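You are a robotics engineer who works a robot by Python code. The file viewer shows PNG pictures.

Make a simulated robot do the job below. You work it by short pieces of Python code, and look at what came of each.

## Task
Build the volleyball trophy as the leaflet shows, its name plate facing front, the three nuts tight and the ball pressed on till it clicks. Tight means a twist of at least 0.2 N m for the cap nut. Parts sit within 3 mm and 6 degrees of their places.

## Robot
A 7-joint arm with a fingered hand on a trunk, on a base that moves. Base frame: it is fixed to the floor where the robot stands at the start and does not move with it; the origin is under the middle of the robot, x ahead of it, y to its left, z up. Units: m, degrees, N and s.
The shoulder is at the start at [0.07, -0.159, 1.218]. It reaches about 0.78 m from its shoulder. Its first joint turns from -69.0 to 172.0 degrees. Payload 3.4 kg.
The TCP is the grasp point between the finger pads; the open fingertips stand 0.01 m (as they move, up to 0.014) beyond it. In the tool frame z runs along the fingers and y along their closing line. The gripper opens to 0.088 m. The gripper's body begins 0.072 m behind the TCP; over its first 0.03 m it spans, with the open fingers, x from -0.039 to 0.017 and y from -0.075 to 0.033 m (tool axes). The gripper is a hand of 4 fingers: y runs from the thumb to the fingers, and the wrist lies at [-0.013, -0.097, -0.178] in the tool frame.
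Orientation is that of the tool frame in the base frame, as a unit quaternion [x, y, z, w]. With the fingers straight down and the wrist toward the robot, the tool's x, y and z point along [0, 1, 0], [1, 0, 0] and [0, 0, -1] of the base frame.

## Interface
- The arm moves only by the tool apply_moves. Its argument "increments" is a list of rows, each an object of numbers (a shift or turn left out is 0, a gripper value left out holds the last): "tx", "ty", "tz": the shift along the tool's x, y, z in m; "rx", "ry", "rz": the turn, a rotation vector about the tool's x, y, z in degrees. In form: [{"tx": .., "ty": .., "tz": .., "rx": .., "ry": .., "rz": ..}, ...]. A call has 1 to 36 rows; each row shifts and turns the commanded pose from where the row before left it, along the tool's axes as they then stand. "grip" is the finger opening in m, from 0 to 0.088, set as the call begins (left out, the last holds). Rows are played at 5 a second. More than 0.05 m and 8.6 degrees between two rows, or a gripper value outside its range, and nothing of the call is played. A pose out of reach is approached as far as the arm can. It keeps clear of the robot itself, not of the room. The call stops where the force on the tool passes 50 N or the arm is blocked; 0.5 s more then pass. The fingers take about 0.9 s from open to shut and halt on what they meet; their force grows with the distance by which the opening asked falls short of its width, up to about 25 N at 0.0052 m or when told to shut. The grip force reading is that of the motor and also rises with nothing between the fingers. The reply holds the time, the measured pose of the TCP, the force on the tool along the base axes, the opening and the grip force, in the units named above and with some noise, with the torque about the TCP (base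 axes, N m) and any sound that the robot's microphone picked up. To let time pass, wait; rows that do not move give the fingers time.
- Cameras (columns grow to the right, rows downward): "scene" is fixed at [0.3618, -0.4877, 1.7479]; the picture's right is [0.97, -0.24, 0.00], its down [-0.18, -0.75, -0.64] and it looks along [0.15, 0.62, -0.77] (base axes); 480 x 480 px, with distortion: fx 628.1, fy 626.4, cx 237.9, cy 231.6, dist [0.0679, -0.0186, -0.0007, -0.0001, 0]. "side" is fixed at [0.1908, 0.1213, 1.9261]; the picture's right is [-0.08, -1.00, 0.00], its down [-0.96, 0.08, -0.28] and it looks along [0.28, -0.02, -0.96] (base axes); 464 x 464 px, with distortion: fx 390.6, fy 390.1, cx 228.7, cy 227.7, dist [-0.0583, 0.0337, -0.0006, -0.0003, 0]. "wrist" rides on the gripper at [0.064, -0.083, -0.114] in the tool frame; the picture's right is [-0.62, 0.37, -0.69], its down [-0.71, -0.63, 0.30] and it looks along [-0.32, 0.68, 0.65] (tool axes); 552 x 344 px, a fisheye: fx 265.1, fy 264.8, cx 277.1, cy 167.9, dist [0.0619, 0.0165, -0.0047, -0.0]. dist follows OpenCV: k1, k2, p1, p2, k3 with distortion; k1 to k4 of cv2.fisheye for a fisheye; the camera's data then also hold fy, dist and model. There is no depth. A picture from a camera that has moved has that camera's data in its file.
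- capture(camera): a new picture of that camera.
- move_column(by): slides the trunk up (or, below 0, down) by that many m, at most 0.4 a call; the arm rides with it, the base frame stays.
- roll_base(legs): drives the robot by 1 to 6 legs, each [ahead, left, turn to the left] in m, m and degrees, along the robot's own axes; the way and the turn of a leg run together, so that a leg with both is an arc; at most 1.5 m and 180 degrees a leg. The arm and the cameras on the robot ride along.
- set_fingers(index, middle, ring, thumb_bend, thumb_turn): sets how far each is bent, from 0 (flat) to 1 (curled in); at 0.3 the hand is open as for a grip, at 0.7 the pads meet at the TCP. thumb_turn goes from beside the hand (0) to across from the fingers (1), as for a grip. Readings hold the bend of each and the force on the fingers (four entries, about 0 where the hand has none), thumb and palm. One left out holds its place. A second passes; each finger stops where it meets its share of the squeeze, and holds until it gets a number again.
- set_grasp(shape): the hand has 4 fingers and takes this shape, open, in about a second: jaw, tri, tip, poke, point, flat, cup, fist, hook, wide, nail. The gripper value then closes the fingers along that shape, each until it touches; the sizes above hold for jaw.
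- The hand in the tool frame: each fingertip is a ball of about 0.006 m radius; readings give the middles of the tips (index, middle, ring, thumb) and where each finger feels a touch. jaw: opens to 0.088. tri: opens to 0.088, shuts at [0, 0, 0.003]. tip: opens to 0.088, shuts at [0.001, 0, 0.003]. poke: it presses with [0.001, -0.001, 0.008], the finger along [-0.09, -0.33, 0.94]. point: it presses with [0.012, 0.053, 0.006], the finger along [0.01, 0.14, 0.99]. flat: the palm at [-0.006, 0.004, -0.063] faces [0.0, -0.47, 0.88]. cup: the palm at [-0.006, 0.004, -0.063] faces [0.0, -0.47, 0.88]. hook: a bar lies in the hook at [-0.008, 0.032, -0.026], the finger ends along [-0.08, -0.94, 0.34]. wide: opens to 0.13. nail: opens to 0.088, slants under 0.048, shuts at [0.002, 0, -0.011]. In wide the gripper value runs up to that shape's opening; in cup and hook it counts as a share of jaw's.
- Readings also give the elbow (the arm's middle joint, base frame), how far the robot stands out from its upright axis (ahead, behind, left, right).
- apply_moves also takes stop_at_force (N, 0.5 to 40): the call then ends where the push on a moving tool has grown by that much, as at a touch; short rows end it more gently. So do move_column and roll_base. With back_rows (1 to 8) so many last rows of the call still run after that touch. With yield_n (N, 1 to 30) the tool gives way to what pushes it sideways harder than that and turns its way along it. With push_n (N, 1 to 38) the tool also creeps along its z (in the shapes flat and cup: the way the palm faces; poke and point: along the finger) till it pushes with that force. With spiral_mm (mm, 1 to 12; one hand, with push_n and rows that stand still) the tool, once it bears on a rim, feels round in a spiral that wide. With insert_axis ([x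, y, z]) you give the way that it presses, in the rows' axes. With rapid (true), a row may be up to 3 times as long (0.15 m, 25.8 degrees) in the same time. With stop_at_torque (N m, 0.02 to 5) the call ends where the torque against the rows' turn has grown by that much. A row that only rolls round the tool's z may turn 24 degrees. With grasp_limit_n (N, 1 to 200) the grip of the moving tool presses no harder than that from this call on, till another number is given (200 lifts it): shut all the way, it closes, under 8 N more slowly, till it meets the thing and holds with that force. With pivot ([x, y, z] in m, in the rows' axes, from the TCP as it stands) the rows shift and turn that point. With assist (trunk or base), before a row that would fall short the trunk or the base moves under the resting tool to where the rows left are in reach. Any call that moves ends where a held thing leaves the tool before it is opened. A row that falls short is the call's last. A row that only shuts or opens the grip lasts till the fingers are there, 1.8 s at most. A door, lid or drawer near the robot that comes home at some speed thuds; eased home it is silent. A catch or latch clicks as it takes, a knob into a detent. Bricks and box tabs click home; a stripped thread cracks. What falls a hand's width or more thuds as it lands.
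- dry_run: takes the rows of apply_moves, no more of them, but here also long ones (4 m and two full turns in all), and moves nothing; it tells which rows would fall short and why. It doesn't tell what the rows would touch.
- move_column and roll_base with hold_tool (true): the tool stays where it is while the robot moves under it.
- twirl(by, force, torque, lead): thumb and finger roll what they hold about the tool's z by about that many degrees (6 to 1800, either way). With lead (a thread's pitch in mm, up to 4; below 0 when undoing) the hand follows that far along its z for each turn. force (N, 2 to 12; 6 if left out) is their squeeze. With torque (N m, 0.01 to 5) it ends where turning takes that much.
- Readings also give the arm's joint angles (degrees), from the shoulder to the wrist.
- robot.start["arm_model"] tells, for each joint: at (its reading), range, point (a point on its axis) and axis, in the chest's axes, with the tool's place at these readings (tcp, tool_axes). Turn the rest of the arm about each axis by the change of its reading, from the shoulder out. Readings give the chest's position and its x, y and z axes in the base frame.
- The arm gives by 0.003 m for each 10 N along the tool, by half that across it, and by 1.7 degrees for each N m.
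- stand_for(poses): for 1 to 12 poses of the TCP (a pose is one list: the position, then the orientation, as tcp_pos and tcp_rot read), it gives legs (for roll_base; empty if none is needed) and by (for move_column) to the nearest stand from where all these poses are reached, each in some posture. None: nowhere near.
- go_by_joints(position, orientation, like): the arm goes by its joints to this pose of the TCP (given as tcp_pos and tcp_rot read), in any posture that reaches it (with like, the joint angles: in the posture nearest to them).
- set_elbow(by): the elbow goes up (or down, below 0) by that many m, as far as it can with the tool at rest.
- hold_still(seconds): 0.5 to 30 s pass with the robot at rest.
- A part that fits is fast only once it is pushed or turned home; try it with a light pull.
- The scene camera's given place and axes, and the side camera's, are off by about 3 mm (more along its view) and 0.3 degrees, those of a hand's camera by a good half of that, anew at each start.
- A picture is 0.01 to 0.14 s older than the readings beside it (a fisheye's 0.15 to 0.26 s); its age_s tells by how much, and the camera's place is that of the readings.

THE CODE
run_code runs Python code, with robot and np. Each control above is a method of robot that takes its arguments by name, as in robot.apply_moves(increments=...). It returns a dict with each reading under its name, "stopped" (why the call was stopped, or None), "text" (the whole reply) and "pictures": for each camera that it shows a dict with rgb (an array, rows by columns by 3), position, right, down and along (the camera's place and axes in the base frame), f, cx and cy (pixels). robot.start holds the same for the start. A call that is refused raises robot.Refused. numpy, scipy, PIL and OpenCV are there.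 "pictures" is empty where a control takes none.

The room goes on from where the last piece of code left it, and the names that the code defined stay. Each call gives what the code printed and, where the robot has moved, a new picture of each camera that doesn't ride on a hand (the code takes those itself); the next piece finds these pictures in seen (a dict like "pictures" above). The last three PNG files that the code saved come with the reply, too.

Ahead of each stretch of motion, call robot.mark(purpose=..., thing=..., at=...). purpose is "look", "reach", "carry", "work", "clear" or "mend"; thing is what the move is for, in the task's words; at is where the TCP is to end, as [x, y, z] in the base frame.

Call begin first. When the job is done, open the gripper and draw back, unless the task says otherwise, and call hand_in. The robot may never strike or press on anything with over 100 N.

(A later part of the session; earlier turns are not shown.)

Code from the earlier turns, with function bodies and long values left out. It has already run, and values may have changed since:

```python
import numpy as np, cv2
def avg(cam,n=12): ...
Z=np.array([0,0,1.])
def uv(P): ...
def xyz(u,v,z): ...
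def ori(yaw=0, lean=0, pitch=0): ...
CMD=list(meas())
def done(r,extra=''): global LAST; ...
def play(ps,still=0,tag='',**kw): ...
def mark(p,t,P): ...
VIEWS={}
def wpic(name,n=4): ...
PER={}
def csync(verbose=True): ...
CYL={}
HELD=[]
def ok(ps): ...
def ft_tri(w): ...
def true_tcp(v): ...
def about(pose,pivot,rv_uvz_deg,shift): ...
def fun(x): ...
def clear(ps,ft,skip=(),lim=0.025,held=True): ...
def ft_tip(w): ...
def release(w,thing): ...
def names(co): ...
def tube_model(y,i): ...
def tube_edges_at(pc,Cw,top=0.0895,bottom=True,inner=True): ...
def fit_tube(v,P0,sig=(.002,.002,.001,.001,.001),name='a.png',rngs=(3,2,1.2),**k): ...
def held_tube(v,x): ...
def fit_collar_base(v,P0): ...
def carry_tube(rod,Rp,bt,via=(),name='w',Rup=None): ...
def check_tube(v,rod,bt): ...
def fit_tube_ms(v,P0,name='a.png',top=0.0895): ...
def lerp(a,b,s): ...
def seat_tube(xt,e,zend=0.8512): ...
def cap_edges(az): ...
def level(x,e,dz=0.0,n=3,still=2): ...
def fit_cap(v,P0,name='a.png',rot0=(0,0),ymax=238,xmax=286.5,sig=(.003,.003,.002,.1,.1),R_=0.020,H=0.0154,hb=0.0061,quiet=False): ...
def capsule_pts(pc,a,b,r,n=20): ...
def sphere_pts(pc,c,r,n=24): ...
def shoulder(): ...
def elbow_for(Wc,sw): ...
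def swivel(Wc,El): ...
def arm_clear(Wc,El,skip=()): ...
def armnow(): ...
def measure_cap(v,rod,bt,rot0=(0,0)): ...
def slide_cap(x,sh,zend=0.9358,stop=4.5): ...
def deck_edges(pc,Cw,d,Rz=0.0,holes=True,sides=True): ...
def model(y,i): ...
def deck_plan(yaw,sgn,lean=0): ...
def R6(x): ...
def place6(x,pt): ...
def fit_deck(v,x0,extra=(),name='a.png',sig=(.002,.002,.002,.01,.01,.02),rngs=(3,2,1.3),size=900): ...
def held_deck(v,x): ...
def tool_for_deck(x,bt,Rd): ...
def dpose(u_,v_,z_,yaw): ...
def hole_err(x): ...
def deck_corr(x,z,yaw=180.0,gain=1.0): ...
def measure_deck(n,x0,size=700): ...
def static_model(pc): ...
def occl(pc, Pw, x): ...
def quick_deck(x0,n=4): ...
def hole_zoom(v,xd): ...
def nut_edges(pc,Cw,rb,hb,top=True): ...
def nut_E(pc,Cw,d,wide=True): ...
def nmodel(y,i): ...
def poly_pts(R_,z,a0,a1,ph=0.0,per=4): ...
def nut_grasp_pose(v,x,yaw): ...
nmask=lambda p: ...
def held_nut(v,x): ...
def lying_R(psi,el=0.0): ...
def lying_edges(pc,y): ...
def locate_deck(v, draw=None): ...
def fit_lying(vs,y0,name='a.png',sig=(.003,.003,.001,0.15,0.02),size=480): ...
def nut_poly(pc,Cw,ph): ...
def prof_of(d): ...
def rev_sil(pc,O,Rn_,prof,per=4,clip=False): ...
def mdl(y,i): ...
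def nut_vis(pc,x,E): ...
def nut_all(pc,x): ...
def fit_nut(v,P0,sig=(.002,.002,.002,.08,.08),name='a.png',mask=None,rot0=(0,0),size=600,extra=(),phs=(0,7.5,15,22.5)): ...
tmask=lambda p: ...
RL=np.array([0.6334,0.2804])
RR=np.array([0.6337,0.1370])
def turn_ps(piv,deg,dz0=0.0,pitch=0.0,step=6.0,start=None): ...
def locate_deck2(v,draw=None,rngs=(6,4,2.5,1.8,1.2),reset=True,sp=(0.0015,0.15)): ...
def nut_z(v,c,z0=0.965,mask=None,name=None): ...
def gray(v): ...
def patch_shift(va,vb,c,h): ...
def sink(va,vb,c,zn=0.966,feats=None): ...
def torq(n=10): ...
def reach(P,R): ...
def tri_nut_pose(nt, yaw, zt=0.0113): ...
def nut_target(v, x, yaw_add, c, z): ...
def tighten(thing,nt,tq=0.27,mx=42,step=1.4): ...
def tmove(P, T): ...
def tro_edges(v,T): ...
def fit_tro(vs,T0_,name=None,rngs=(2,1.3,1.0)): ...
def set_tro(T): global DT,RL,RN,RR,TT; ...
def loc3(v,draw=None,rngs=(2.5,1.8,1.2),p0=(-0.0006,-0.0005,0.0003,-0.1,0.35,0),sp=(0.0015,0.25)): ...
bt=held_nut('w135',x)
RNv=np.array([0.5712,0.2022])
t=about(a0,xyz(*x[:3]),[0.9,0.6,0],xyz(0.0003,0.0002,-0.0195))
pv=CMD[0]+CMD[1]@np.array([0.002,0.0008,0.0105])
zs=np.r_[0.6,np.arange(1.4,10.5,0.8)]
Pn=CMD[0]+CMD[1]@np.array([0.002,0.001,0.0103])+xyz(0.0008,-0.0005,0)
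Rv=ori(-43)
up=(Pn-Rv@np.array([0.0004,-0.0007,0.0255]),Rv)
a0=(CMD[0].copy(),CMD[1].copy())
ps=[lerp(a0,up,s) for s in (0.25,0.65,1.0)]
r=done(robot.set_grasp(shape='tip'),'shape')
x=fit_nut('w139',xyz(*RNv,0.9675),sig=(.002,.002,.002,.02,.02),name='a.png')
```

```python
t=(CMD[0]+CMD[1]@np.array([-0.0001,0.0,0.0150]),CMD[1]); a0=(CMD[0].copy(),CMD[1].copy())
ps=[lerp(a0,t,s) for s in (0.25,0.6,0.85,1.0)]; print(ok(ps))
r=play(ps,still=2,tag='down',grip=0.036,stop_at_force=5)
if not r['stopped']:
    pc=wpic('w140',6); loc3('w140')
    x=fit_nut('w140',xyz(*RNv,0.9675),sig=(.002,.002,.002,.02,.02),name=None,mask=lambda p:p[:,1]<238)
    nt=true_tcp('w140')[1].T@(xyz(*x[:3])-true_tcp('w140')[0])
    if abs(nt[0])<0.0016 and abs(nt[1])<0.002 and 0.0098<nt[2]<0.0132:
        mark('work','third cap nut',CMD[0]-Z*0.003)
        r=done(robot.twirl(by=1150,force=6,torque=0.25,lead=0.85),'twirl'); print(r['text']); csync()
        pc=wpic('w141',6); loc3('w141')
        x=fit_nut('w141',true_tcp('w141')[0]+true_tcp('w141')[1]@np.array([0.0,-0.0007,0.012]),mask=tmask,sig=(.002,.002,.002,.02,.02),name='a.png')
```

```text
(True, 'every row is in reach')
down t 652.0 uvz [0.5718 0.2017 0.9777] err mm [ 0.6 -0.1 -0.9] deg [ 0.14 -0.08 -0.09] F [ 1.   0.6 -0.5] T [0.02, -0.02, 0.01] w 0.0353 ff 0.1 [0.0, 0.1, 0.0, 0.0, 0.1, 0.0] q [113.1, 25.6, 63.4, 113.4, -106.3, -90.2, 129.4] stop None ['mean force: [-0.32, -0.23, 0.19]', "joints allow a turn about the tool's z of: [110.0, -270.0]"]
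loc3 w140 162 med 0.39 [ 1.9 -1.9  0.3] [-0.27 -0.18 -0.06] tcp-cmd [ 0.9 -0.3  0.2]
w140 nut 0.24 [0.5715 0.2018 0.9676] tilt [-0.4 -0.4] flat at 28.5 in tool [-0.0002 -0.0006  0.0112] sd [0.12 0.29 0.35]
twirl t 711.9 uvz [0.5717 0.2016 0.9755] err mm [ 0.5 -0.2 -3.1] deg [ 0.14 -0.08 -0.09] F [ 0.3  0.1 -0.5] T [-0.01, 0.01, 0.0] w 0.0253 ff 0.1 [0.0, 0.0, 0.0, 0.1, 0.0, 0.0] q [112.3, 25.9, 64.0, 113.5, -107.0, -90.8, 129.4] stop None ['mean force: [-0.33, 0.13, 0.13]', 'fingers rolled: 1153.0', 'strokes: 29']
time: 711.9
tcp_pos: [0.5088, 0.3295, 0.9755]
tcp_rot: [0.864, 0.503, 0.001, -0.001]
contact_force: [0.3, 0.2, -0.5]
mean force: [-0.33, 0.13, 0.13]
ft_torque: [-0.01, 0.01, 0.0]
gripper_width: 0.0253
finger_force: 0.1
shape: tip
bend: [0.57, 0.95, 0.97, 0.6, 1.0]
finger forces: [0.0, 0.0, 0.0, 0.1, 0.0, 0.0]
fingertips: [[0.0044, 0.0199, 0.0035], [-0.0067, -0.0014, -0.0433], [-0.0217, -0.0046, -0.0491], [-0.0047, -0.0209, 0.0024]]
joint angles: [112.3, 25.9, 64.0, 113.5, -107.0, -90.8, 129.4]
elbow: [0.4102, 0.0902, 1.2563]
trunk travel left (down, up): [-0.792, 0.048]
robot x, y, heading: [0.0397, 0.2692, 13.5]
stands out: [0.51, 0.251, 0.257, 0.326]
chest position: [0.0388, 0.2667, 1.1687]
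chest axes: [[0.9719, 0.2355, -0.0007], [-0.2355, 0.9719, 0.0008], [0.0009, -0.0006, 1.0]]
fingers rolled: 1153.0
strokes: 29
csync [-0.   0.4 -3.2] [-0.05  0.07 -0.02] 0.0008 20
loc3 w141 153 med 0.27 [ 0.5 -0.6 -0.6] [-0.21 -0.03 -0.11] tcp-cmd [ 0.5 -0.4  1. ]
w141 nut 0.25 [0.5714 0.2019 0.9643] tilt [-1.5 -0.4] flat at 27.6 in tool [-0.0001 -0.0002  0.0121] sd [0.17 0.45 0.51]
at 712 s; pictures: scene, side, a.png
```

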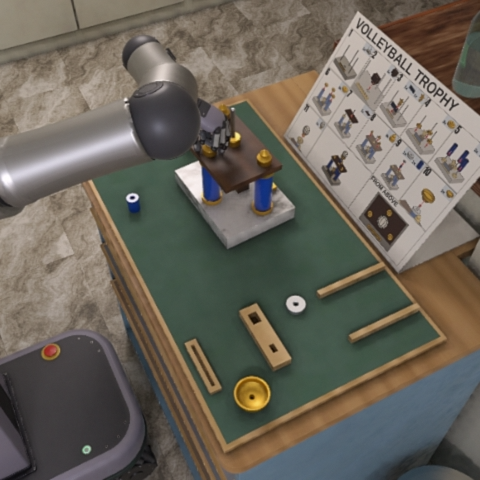

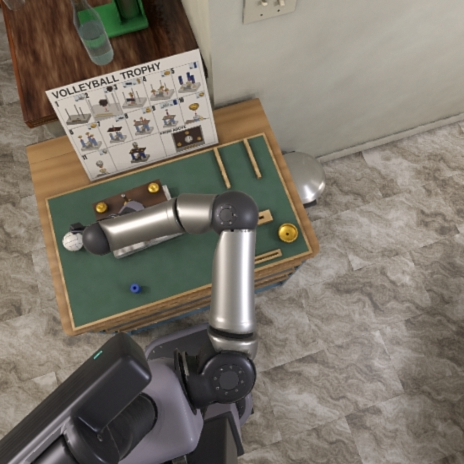

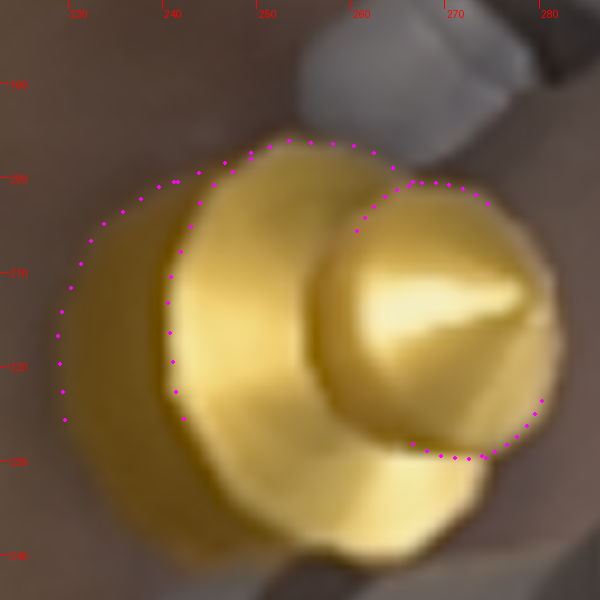

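```python
mark('work','third cap nut',CMD[0])
r=done(robot.twirl(by=400,force=6,torque=0.25,lead=0.3),'twirl'); print(r['text']); csync()
pc=wpic('w142',6); loc3('w142',draw='b.png')
x=fit_nut('w142',true_tcp('w142')[0]+true_tcp('w142')[1]@np.array([0.0,-0.0003,0.012]),mask=lambda p:p[:,1]<236,sig=(.002,.002,.002,.02,.02),name='a.png')
```

```text
twirl t 757.8 uvz [0.585  0.209  0.9746] err mm [13.8  6.8 -0.7] deg [ -0.22  -0.04 -28.54] F [ 0.7 -0.1  0.2] T [-0.01, 0.0, -0.01] w 0.0322 ff 0.1 [0.1, 0.1, 0.0, 0.0, 0.0, 0.0] q [139.1, -14.9, 25.3, 96.0, -50.1, -61.5, 133.5] stop None ['mean force: [0.22, 0.19, -0.1]', 'fingers rolled: 400.0', 'strokes: 9']
time: 757.8
tcp_pos: [0.52, 0.3398, 0.9746]
tcp_rot: [0.961, 0.275, -0.001, 0.002]
contact_force: [0.7, 0.1, 0.2]
mean force: [0.22, 0.19, -0.1]
ft_torque: [-0.01, 0.0, -0.01]
gripper_width: 0.0322
finger_force: 0.1
shape: tip
bend: [0.56, 0.93, 0.95, 0.55, 1.0]
finger forces: [0.1, 0.1, 0.0, 0.0, 0.0, 0.0]
fingertips: [[0.0001, 0.0216, 0.0021], [-0.0067, -0.0029, -0.0393], [-0.0209, -0.0057, -0.0465], [0.0, -0.0218, 0.0018]]
joint angles: [139.1, -14.9, 25.3, 96.0, -50.1, -61.5, 133.5]
elbow: [0.3106, 0.2575, 1.3528]
trunk travel left (down, up): [-0.791, 0.049]
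robot x, y, heading: [0.0397, 0.2692, 13.5]
stands out: [0.535, 0.251, 0.257, 0.261]
chest position: [0.0396, 0.2678, 1.1671]
chest axes: [[0.9719, 0.2355, -0.0006], [-0.2355, 0.9719, 0.0004], [0.0007, -0.0002, 1.0]]
fingers rolled: 400.0
strokes: 9
csync [14.1  6.9 -1. ] [ -0.3   -0.28 -28.31] 0.0013 20
loc3 w142 171 med 0.27 [1.8 1.5 0.7] [ 0.48 -0.67  0.94] tcp-cmd [ 0.2 -0.5 -0.1]
w142 nut 0.5 [0.5839 0.2094 0.9633] tilt [-8.6  6.4] flat at 1.5 in tool [-0.0015 -0.0013  0.0109] sd [0.28 0.82 0.75]
at 758 s; pictures: scene, side, b.png, a.png
```

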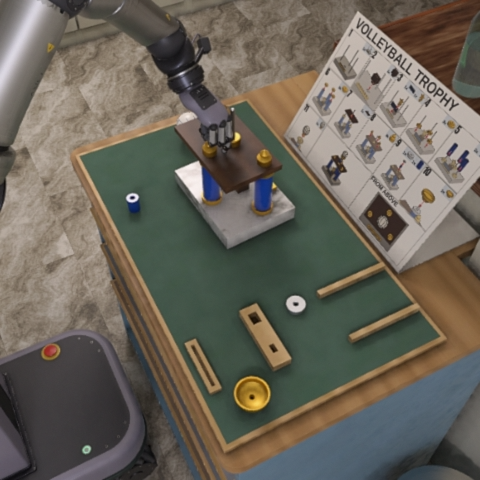

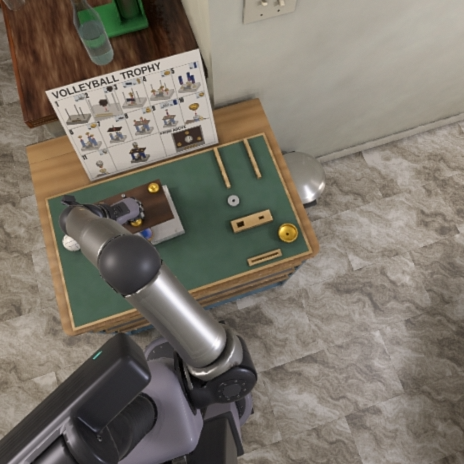

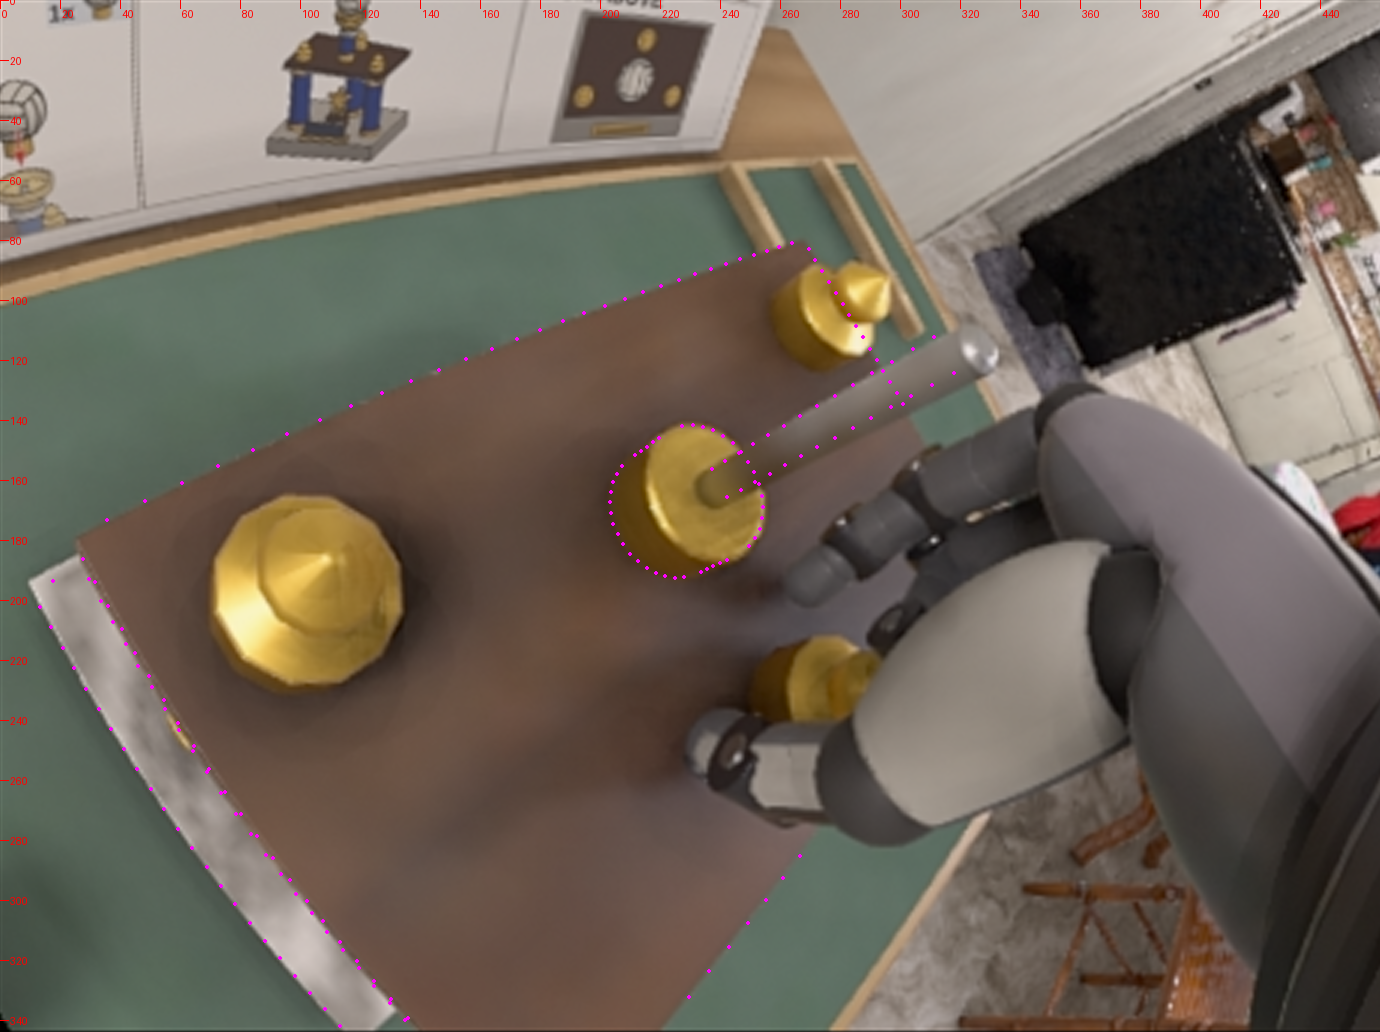

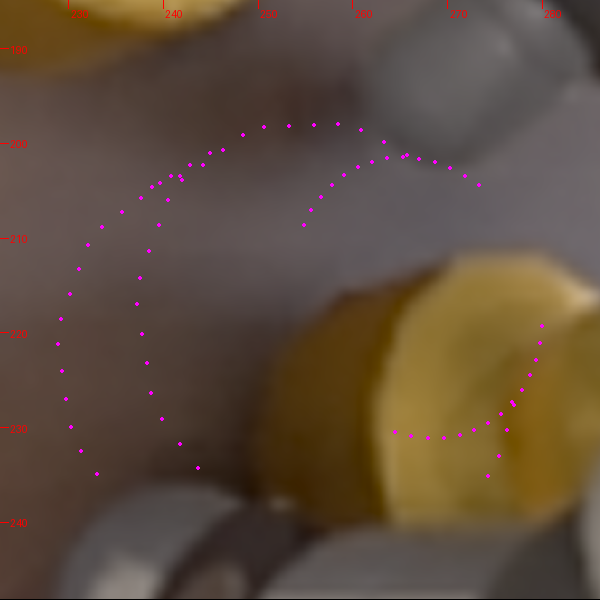

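```python
VIEWS['s142']=avg('scene',10)
Tb=fit_tro(['s142'],[0.0056,-0.0021,np.radians(3.9)],'b.png')
for c in ((226,246),(293,208),(175,171),(226,190),(263,157)): print(patch_shift('s132','s142',c,6))
VIEWS['w142']=VIEWS.pop('w142')
x=fit_nut('w142',xyz(*RNv,0.9635),mask=lambda p:(p[:,1]<236)&(p[:,0]<282),sig=(.002,.002,.001,.02,.02),name='a.png')
xl=fit_nut('w142',xyz(*RL,0.9635),sig=(.002,.002,.001,.01,.01),name=None); xr=fit_nut('w142',xyz(*RR,0.9635),sig=(.002,.002,.001,.01,.01),name=None)
```

```text
['s142'] [ 5.37 -2.18] 4.01 [0.09 0.1  1.53]
(array([0., 0.]), np.float32(0.9670204))
(array([0., 0.]), np.float32(0.87894493))
(array([0.     , 0.03125]), np.float32(2.2584064))
(array([0.0625 , 0.15625]), np.float32(23.900463))
(array([0.03125, 0.0625 ]), np.float32(3.6375275))
w142 nut 0.1 [0.5706 0.2021 0.9629] tilt [-0.1 -0.9] flat at 2.2 in tool [-0.0164  0.0014  0.0111] sd [0.23 0.73 0.87]
w142 nut 0.29 [0.6353 0.2788 0.9646] tilt [-0.1 -1.5] flat at 3.7 in tool [ 0.0692 -0.0509  0.0106] sd [0.06 0.07 0.18]
w142 nut 0.26 [0.6458 0.1339 0.9627] tilt [-0.5 -0.5] flat at 10.9 in tool [0.0333 0.0899 0.0128] sd [0.14 0.62 0.45]
at 758 s; pictures: b.png, a.png
```

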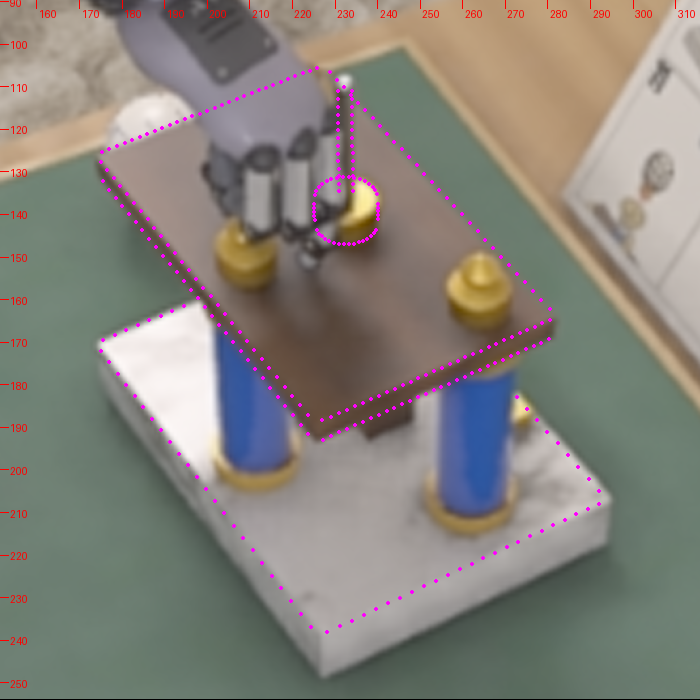

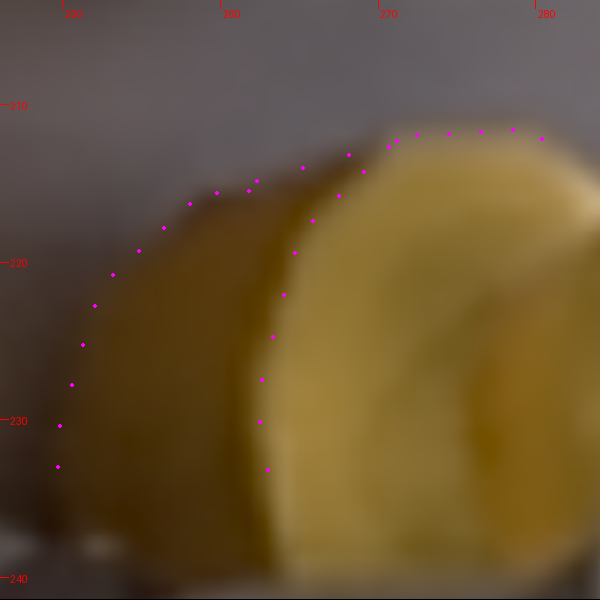

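```python
Pn=CMD[0]+CMD[1]@np.array([-0.0158,0.0012,0.0111]); Rv=ori(-56); t=(Pn-Rv@np.array([0.0002,-0.0003,0.0111]),Rv); print(uv(t[0]))
a0=(CMD[0].copy(),CMD[1].copy()); ps=[a0]+[(lerp(a0,t,s)[0]+Z*0.0015*np.sin(np.pi*s),lerp(a0,t,s)[1]) for s in (0.2,0.5,0.8,0.95,1.0)]
ps2=ps+[about(t,t[0],[0,0,-d],np.zeros(3)) for d in np.arange(4,81,4)]
print(ok(ps2),clear(ps,ft_tip(0.042),held=False),clear(ps2[6:],ft_tip(0.026),held=False,skip=('nutN','acornN')))
if ok(ps)[0]:
    mark('mend','third cap nut',t[0])
    r=play(ps,still=3,tag='centre',grip=0.042,stop_at_force=5)
    pc=wpic('w143',6); loc3('w143')
    x=fit_nut('w143',true_tcp('w143')[0]+true_tcp('w143')[1]@np.array([0.0,-0.0003,0.0112]),mask=lambda p:p[:,1]<241,sig=(.002,.002,.002,.02,.02),name='a.png')
```

```text
[0.57077539 0.20251111 0.97435462]
(True, 'every row is in reach') {'acornN': (-3.0, 'f1'), 'deck2': (0.9, 'f0'), 'nutN': (7.0, 'f0'), 'capN': (13.5, 'thumb'), 'stud': (14.0, 'f0'), 'boss': (14.2, 'f0'), 'rodN': (17.1, 'thumb'), 'tubeN': (24.4, 'thumb')} {'deck2': (0.9, 'f0'), 'rodN': (9.2, 'thumb'), 'capN': (11.9, 'f0'), 'boss': (14.1, 'thumb'), 'stud': (14.7, 'thumb'), 'tubeN': (22.4, 'f0')}
centre t 759.9 uvz [0.5721 0.2018 0.9753] err mm [ 1.3 -0.7  0.9] deg [-0.02  0.11 -0.11] F [-1.3  0.  -0.2] T [-0.01, -0.01, -0.02] w 0.0416 ff 0.0 [0.0, 0.1, 0.0, 0.0, 0.0, 0.0] q [144.0, -11.3, 27.0, 108.0, -62.2, -51.7, 132.1] stop None ['mean force: [0.3, 0.27, 0.14]', "joints allow a turn about the tool's z of: [100.0, -240.0]"]
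loc3 w143 169 med 0.21 [-0.5  1.9  0.7] [ 0.63 -0.32  0.94] tcp-cmd [ 0.1 -0.1 -0.9]
w143 nut 0.22 [0.5707 0.2016 0.9624] tilt [-0.8 -1.2] flat at 1.2 in tool [-0.0009  0.0004  0.0111] sd [0.08 0.3  0.32]
at 760 s; pictures: scene, side, a.png
```

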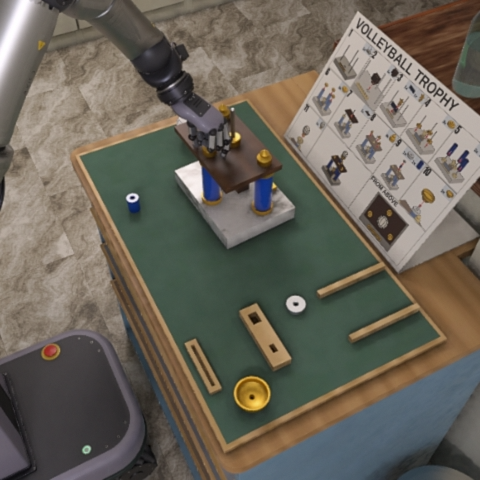

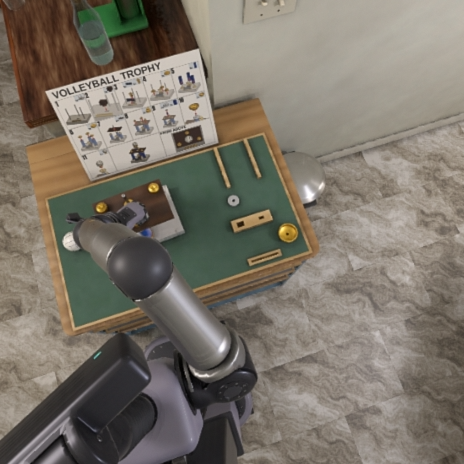

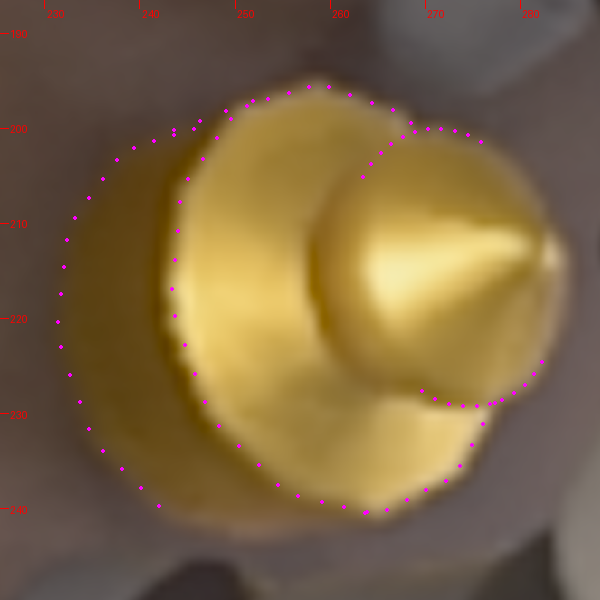

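```python
mark('work','third cap nut',CMD[0])
r=play([(CMD[0].copy(),CMD[1])],tag='shut',grip=0.0,grasp_limit_n=20,still=7); print(r['fingertips'])
if np.hypot(*r['mean force'][:2])<4:
    a0=(CMD[0].copy(),CMD[1].copy()); sh=CMD[1]@np.array([-0.0006,0,0])
    ps=[about(a0,a0[0],[0,0,-d],sh*min(1,d/5)) for d in np.arange(1.5,50,1.5)]; g=ok(ps); print(g)
    if g[0]:
        r=play(ps,tag='tighten',stop_at_torque=0.25,stop_at_force=6); print(r['fingertips'])
        if r['stopped']: csync()
pc=wpic('w144',4); loc3('w144')
x=fit_nut('w144',true_tcp('w144')[0]+true_tcp('w144')[1]@np.array([0.0,0,0.0112]),mask=tmask,sig=(.002,.002,.002,.02,.02),name='a.png')
```

```text
shut t 762.4 uvz [0.5711 0.2039 0.9739] err mm [ 0.3  1.4 -0.5] deg [ 0.25 -0.07  0.15] F [1.4 0.9 0.6] T [-0.02, -0.02, 0.15] w 0.0173 ff 19.7 [19.3, 0.0, 0.0, 0.0, 19.0, 0.1] q [144.0, -11.3, 27.0, 107.9, -62.4, -51.6, 132.0] stop None ['mean force: [0.66, 0.91, -0.09]', 'touch: [[0.0002, 0.0122, 0.0032], -, -, [-0.0014, -0.0145, 0.0019]]', "joints allow a turn about the tool's z of: [100.0, -240.0]"]
[[0.0, 0.0124, 0.0028], [-0.0069, -0.0025, -0.0494], [-0.0214, -0.0048, -0.0539], [-0.0012, -0.0151, 0.0014]]
(True, 'every row is in reach')
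tighten t 764.5 uvz [0.5745 0.2032 0.9752] err mm [4.2 1.  0.8] deg [-0.2  -0.31 41.52] F [5.8 0.6 0.4] T [-0.08, -0.04, 0.07] w 0.0173 ff 20.1 [19.4, 0.1, 0.1, 0.1, 16.7, 0.0] q [142.5, -12.9, 26.7, 104.1, -56.8, -55.9, 134.4] stop stopped in row 8: the force on the tool changed by as much as was asked; the commanded pose now lies on the row's line, as far along as the tool got ['touch: [[-0.0009, 0.0124, 0.004], -, -, [0.0013, -0.0123, 0.0016]]', "joints allow a turn about the tool's z of: [90.0, -250.0]", "stopped in row 8: the force on the tool changed by as much as was asked; the commanded pose now lies on the row's line, as far along as the tool got"]
[[0.0, 0.0124, 0.0028], [-0.0069, -0.0025, -0.0494], [-0.0212, -0.0032, -0.056], [0.002, -0.014, 0.0018]]
csync [-2.1 -0.4 -1. ] [ 0.15 -0.09 -0.09] 0.0008 20
loc3 w144 167 med 0.27 [ 1.8 -2.2 -0.8] [-0.47  0.14  0.04] tcp-cmd [2.1 0.6 0.1]
w144 nut 0.45 [0.5725 0.1994 0.9572] tilt [ 2.2 -0.3] flat at 17.5 in tool [-0.0036  0.0028  0.017 ] sd [0.26 0.75 0.77]
at 765 s; pictures: scene, side, a.png
```

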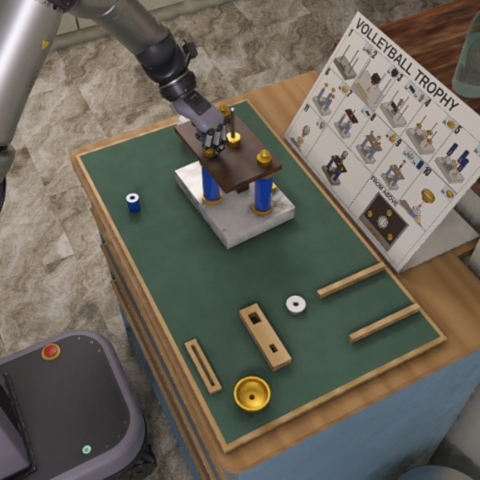

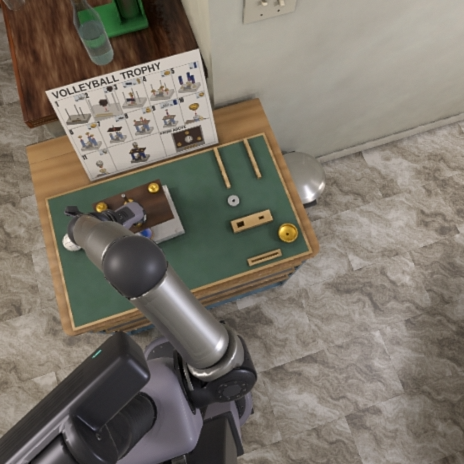

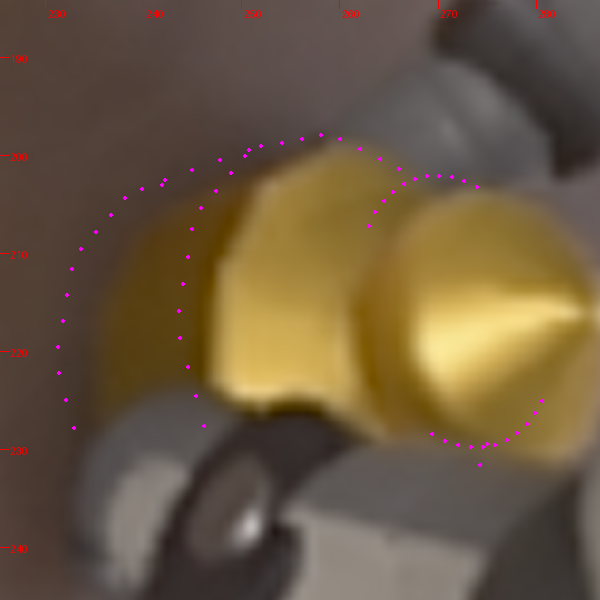

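```python
mark('mend','third cap nut',xyz(0.5708,0.2025,0.9745))
r=play([(CMD[0].copy(),CMD[1])],tag='open',grip=0.044,grasp_limit_n=6,still=2)
Rv=ori(-52); up=(xyz(0.5706,0.2026,0.9895),Rv); a0=(CMD[0].copy(),CMD[1].copy())
ps=[lerp(a0,up,s) for s in (0.25,0.65,1.0)]; g=ok(ps); print(g,clear(ps,ft_tip(0.044),held=False),clear(ps[-1:],ft_tri(0.088),held=False))
if g[0] and not r['stopped']:
    r=play(ps,tag='up')
    r=done(robot.set_grasp(shape='tri'),'shape')
    pc=wpic('w145',6); loc3('w145')
    x=fit_nut('w145',xyz(*RNv,0.9635),sig=(.002,.002,.002,.02,.02),name='a.png')
```

```text
open t 766.5 uvz [0.5734 0.2036 0.9738] err mm [ 1.   0.7 -0.4] deg [-0.15  0.09  0.09] F [ 0.7 -0.7  0.3] T [0.0, 0.0, -0.01] w 0.0441 ff 0.0 [0.0, 0.0, 0.0, 0.0, 0.0, 0.1] q [142.4, -12.8, 26.6, 104.0, -56.7, -55.9, 134.2] stop None ['mean force: [0.5, 0.78, -0.2]', "joints allow a turn about the tool's z of: [90.0, -250.0]"]
(True, 'every row is in reach') {'acornN': (0.8, 'f1'), 'deck2': (4.6, 'f0'), 'nutN': (8.2, 'f0'), 'capN': (17.2, 'thumb'), 'rodN': (17.9, 'thumb'), 'boss': (21.8, 'f0'), 'stud': (22.6, 'f0')} {'deck2': (16.0, 'f0'), 'acornN': (19.4, 'f2'), 'boss': (22.8, 'f0'), 'stud': (22.8, 'f0')}
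up t 767.6 uvz [0.5699 0.2032 0.9888] err mm [-0.7  0.6 -0.7] deg [ 0.14 -0.09  0.2 ] F [-0.2 -0.5 -0.2] T [-0.01, 0.02, 0.05] w 0.0441 ff 0.0 [0.0, 0.0, 0.0, 0.0, 0.1, 0.1] q [147.5, -10.4, 27.3, 110.1, -62.7, -49.7, 128.3] stop None ["joints allow a turn about the tool's z of: [100.0, -230.0]"]
shape t 768.5 uvz [0.5697 0.2031 0.9887] err mm [-0.9  0.5 -0.8] deg [ 0.02 -0.11  0.2 ] F [-0.3  0.4  0.2] T [-0.01, 0.0, -0.01] w 0.0835 ff 0.0 [0.0, 0.0, 0.0, 0.0, 0.0, 0.1] q [147.5, -10.5, 27.3, 110.2, -62.7, -49.7, 128.3] stop None []
loc3 w145 169 med 0.21 [ 1.  -1.7 -0. ] [-0.32  0.08 -0.19] tcp-cmd [0.2 0.4 0.6]
w145 nut 0.2 [0.5713 0.2019 0.9639] tilt [-1.  -0.1] flat at 2.1 in tool [-0.0003  0.0014  0.0263] sd [0.08 0.24 0.31]
at 769 s; pictures: scene, side, a.png
```

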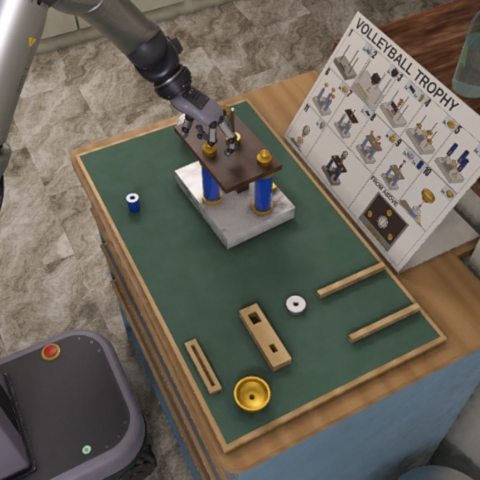

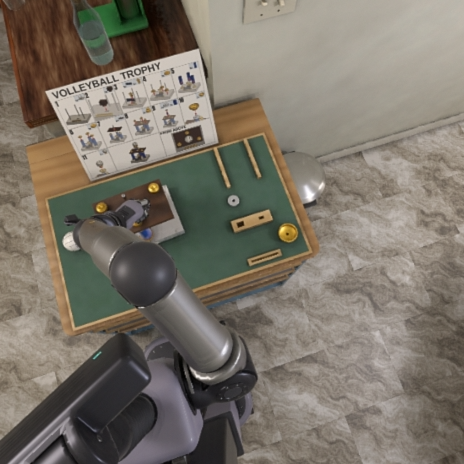

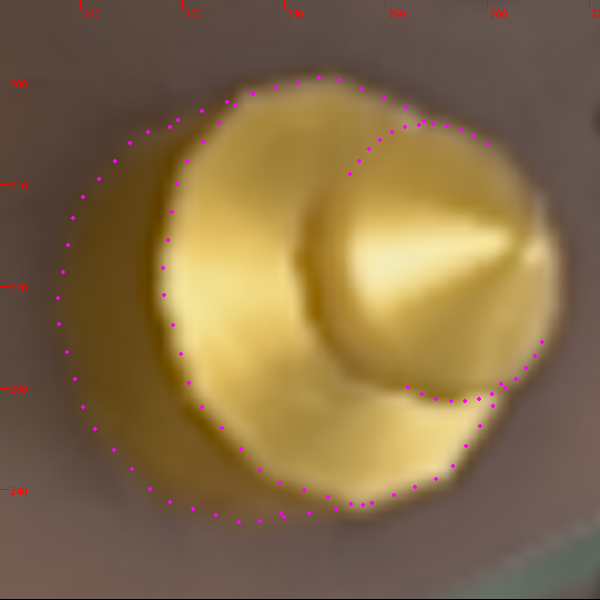

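```python
t=(CMD[0]+CMD[1]@np.array([-0.0008,0.0010,0.0150]),CMD[1]); a0=(CMD[0].copy(),CMD[1].copy())
ps=[lerp(a0,t,s) for s in (0.25,0.6,0.85,1.0)]; print(ok(ps))
mark('reach','third cap nut',t[0])
r=play(ps,still=3,tag='down',grip=0.037,stop_at_force=5)
if r['stopped']: csync()
pc=wpic('w146',6); loc3('w146')
x=fit_nut('w146',xyz(*RNv,0.9635),sig=(.002,.002,.002,.02,.02),name='a.png',mask=lambda p:p[:,1]<238)
```

```text
(True, 'every row is in reach')
down t 770.2 uvz [0.569  0.2013 0.9743] err mm [-1.6  0.  -0.2] deg [ 0.02 -0.11  0.2 ] F [ 0.1 -0.2 -0.7] T [-0.01, 0.01, -0.02] w 0.037 ff 0.3 [0.0, 0.0, 0.0, 0.0, 0.0, 0.0] q [145.9, -12.0, 26.0, 110.2, -63.7, -47.7, 130.3] stop None ['mean force: [-0.15, 0.08, -0.37]', "joints allow a turn about the tool's z of: [100.0, -230.0]"]
loc3 w146 159 med 0.21 [ 0.8 -1.7 -0.7] [-0.39 -0.02 -0.11] tcp-cmd [ 0.5 -0.1  1.1]
w146 nut 0.23 [0.5714 0.2017 0.9637] tilt [-1.  0.] flat at 1.2 in tool [ 0.0005 -0.0001  0.0119] sd [0.09 0.29 0.31]
at 770 s; pictures: scene, side, a.png
```

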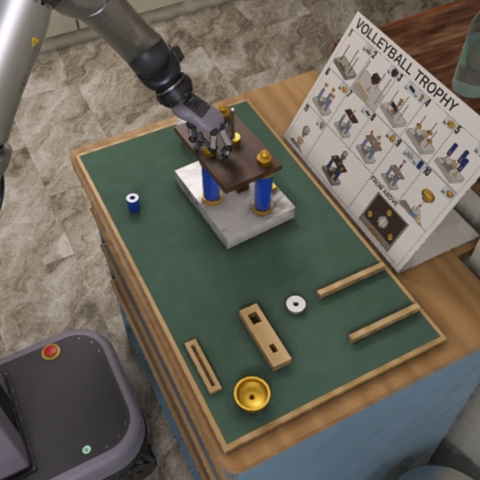

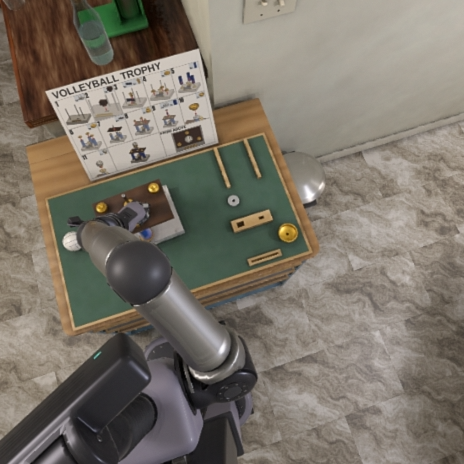

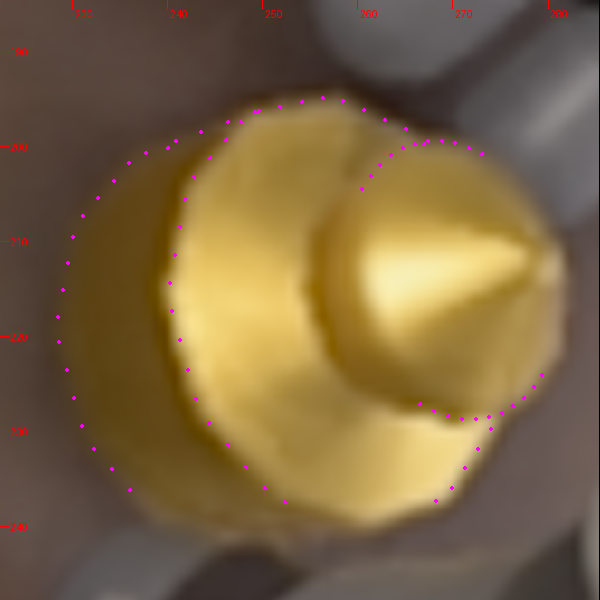

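```python
mark('work','third cap nut',CMD[0])
r=play([(CMD[0]-Z*0.0007,CMD[1])],tag='shut',grip=0.0,grasp_limit_n=20,still=7); print(r['fingertips'])
if np.hypot(*r['mean force'][:2])<4:
    a0=(CMD[0].copy(),CMD[1].copy()); pv=CMD[0]+CMD[1]@np.array([0.0004,0,0])
    ps=[about(a0,pv,[0,0,-d],np.zeros(3)) for d in np.arange(1.5,30.1,1.5)]; g=ok(ps); print(g)
    if g[0]:
        r=play(ps,tag='tighten',stop_at_torque=0.26,stop_at_force=6); print(r['fingertips'])
        if r['stopped']: csync()
pc=wpic('w147',4); loc3('w147')
x=fit_nut('w147',true_tcp('w147')[0]+true_tcp('w147')[1]@np.array([0.0,0,0.0112]),mask=tmask,sig=(.002,.002,.002,.02,.02),name='a.png')
```

```text
shut t 772.6 uvz [0.5691 0.2024 0.9735] err mm [-1.5  1.1 -0.3] deg [-0.09 -0.14  0.2 ] F [-2.4 -1.1 -0.3] T [-0.06, -0.05, 0.0] w 0.0148 ff 20.4 [8.0, 7.5, 0.1, 0.1, 17.0, 0.1] q [145.7, -12.2, 25.9, 110.3, -63.8, -47.5, 130.5] stop None ['mean force: [-1.18, -0.55, 0.11]', 'touch: [[0.0067, 0.0103, 0.0033], [-0.0049, 0.0101, 0.0077], -, [-0.0009, -0.0131, 0.0016]]', "joints allow a turn about the tool's z of: [100.0, -230.0]"]
[[0.0079, 0.0106, 0.0033], [-0.0076, 0.0128, 0.0029], [-0.0212, -0.0055, -0.0532], [-0.0015, -0.0137, 0.0016]]
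(True, 'every row is in reach')
tighten t 779.4 uvz [0.569  0.2025 0.9742] err mm [-1.5  1.   0.4] deg [-0.34  0.13  0.65] F [-4.1 -0.5  0.1] T [-0.06, 0.0, 0.21] w 0.0128 ff 20.0 [11.8, 7.8, 0.0, 0.1, 21.6, 0.0] q [139.0, -14.8, 25.2, 96.5, -45.7, -65.3, 139.6] stop None ['touch: [[0.0068, 0.0115, 0.0035], [-0.0054, 0.0082, 0.0077], -, [-0.0003, -0.0139, 0.0015]]', "joints allow a turn about the tool's z of: [70.0, -260.0]"]
[[0.0079, 0.0106, 0.0033], [-0.0082, 0.011, 0.0012], [-0.0206, -0.0046, -0.0548], [-0.0015, -0.0137, 0.0016]]
loc3 w147 109 med 0.12 [ 1.2 -0.   0. ] [ 0.37 -0.22 -0.83] tcp-cmd [-1.4 -0.6  0.3]
w147 nut 0.29 [0.5703 0.2003 0.9616] tilt [-0.8  0.9] flat at 10.2 in tool [0.0012 0.0008 0.0125] sd [0.16 0.37 0.44]
at 779 s; pictures: scene, side, a.png
```

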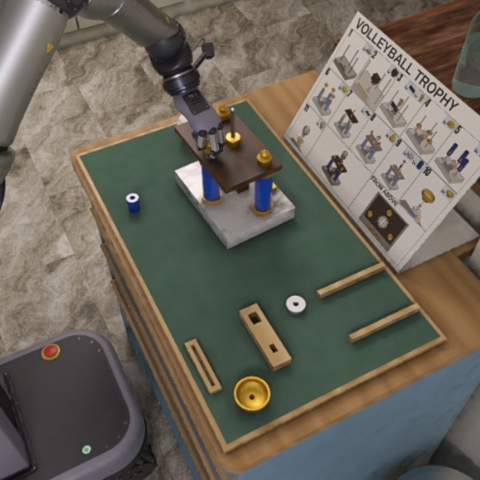

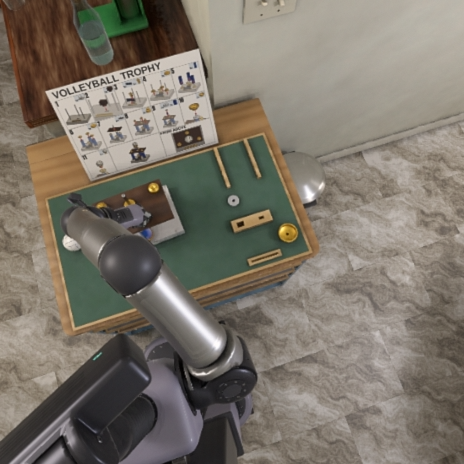

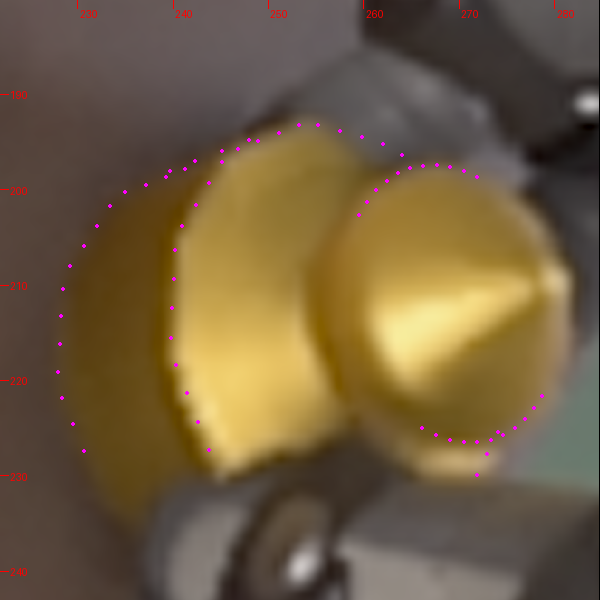

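```python
a0=(CMD[0].copy(),CMD[1].copy()); pv=CMD[0]+CMD[1]@np.array([0.0008,0,0])
ps=[about(a0,pv,[0,0,-d],xyz(0.0006,0.0,0)*min(1,d/6)) for d in np.arange(1.5,21.1,1.5)]; g=ok(ps); print(g)
if g[0]:
    r=play(ps,tag='tighten',stop_at_torque=0.12,stop_at_force=6); print(r['fingertips'])
    if r['stopped']: csync()
pc=wpic('w148',4); loc3('w148')
x=fit_nut('w148',true_tcp('w148')[0]+true_tcp('w148')[1]@np.array([0.0008,0,0.0115]),mask=tmask,sig=(.002,.002,.002,.02,.02),name='a.png')
```

```text
(True, 'every row is in reach')
tighten t 782.5 uvz [0.5672 0.2011 0.9741] err mm [-3.9 -0.7  0.3] deg [0.03 0.11 0.65] F [-4.4  0.8  0.1] T [-0.12, -0.02, 0.3] w 0.0128 ff 20.1 [12.1, 9.0, 0.0, 0.0, 23.8, 0.1] q [133.6, -15.3, 23.0, 86.3, -35.0, -76.0, 148.5] stop None ['touch: [[0.0061, 0.0109, 0.0043], [-0.0045, 0.0097, 0.0078], -, [-0.0013, -0.0143, 0.0013]]', "joints allow a turn about the tool's z of: [50.0, -290.0]"]
[[0.0079, 0.0106, 0.0033], [-0.008, 0.0123, 0.002], [-0.0206, -0.0046, -0.0548], [-0.0015, -0.0137, 0.0016]]
loc3 w148 127 med 0.28 [ 1.3 -0.3 -0.2] [ 0.81  0.09 -1.27] tcp-cmd [-2.  -0.2  0.2]
w148 nut 0.24 [0.57   0.2012 0.9623] tilt [-0.6  1.2] flat at 25.7 in tool [0.0011 0.0002 0.0117] sd [0.26 0.32 0.5 ]
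at 783 s; pictures: scene, side, a.png
```

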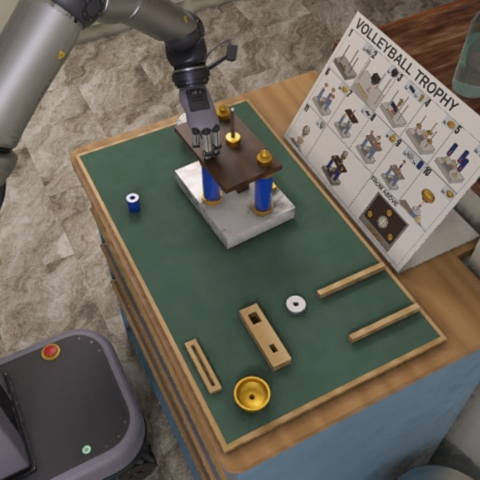

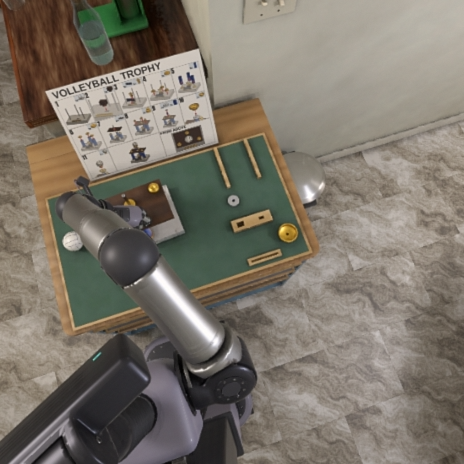

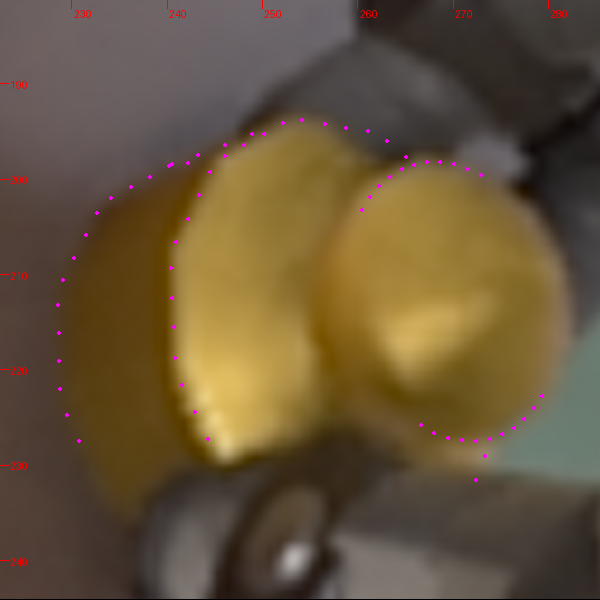

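```python
r=done(robot.hold_still(seconds=0.5),'hold')
if r['ft_torque'][2]>0.25:
    mark('clear','third cap nut',CMD[0])
    r=play([(CMD[0].copy(),CMD[1])],tag='open',grip=0.044,grasp_limit_n=6,still=3)
    pc=wpic('w149',6); loc3('w149',draw='b.png')
    x=fit_nut('w149',xyz(*RNv,0.9635),sig=(.002,.002,.002,.02,.02),name='a.png',mask=lambda p:p[:,1]<241)
    VIEWS['s149']=avg('scene',10)
    for c in ((226,246),(293,208),(175,171),(263,157)): print(patch_shift('s132','s149',c,6))
```

```text
hold t 783.0 uvz [0.5673 0.2012 0.9741] err mm [-3.9 -0.6  0.3] deg [-0.17  0.28  0.53] F [-4.9  2.2 -0.9] T [-0.09, 0.0, 0.26] w 0.0128 ff 19.9 [12.0, 8.7, 0.1, 0.0, 23.1, 0.1] q [133.4, -15.4, 22.9, 86.0, -34.9, -76.3, 148.4] stop None ['mean force: [-4.66, 0.11, 0.15]', 'touch: [[0.0059, 0.011, 0.005], [-0.005, 0.0097, 0.0081], -, [-0.0014, -0.0136, 0.001]]']
open t 785.9 uvz [0.5676 0.201  0.9737] err mm [-3.5 -0.9 -0.1] deg [-0.28  0.3   0.99] F [-0.6 -0.4  0.5] T [0.02, 0.01, -0.01] w 0.0444 ff 0.1 [0.0, 0.0, 0.1, 0.0, 0.0, 0.1] q [133.5, -15.6, 23.0, 86.1, -35.0, -76.2, 148.3] stop None ['mean force: [-4.32, 0.49, 1.21]', "joints allow a turn about the tool's z of: [50.0, -290.0]"]
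loc3 w149 118 med 0.27 [-0.2 -1.7  0.2] [-0.28  0.5  -0.15] tcp-cmd [-1.7 -0.3 -0.2]
w149 nut 0.22 [0.571  0.2021 0.9638] tilt [-0.2  1.1] flat at 12.9 in tool [ 0.0015 -0.0011  0.0098] sd [0.21 0.18 0.29]
(array([0.09375, 0.0625 ]), np.float32(1.2261989))
(array([0.15625, 0.     ]), np.float32(1.6703578))
(array([0.09375, 0.03125]), np.float32(2.3668244))
(array([0.15625, 0.0625 ]), np.float32(6.3917))
at 786 s; pictures: scene, side, b.png, a.png
```

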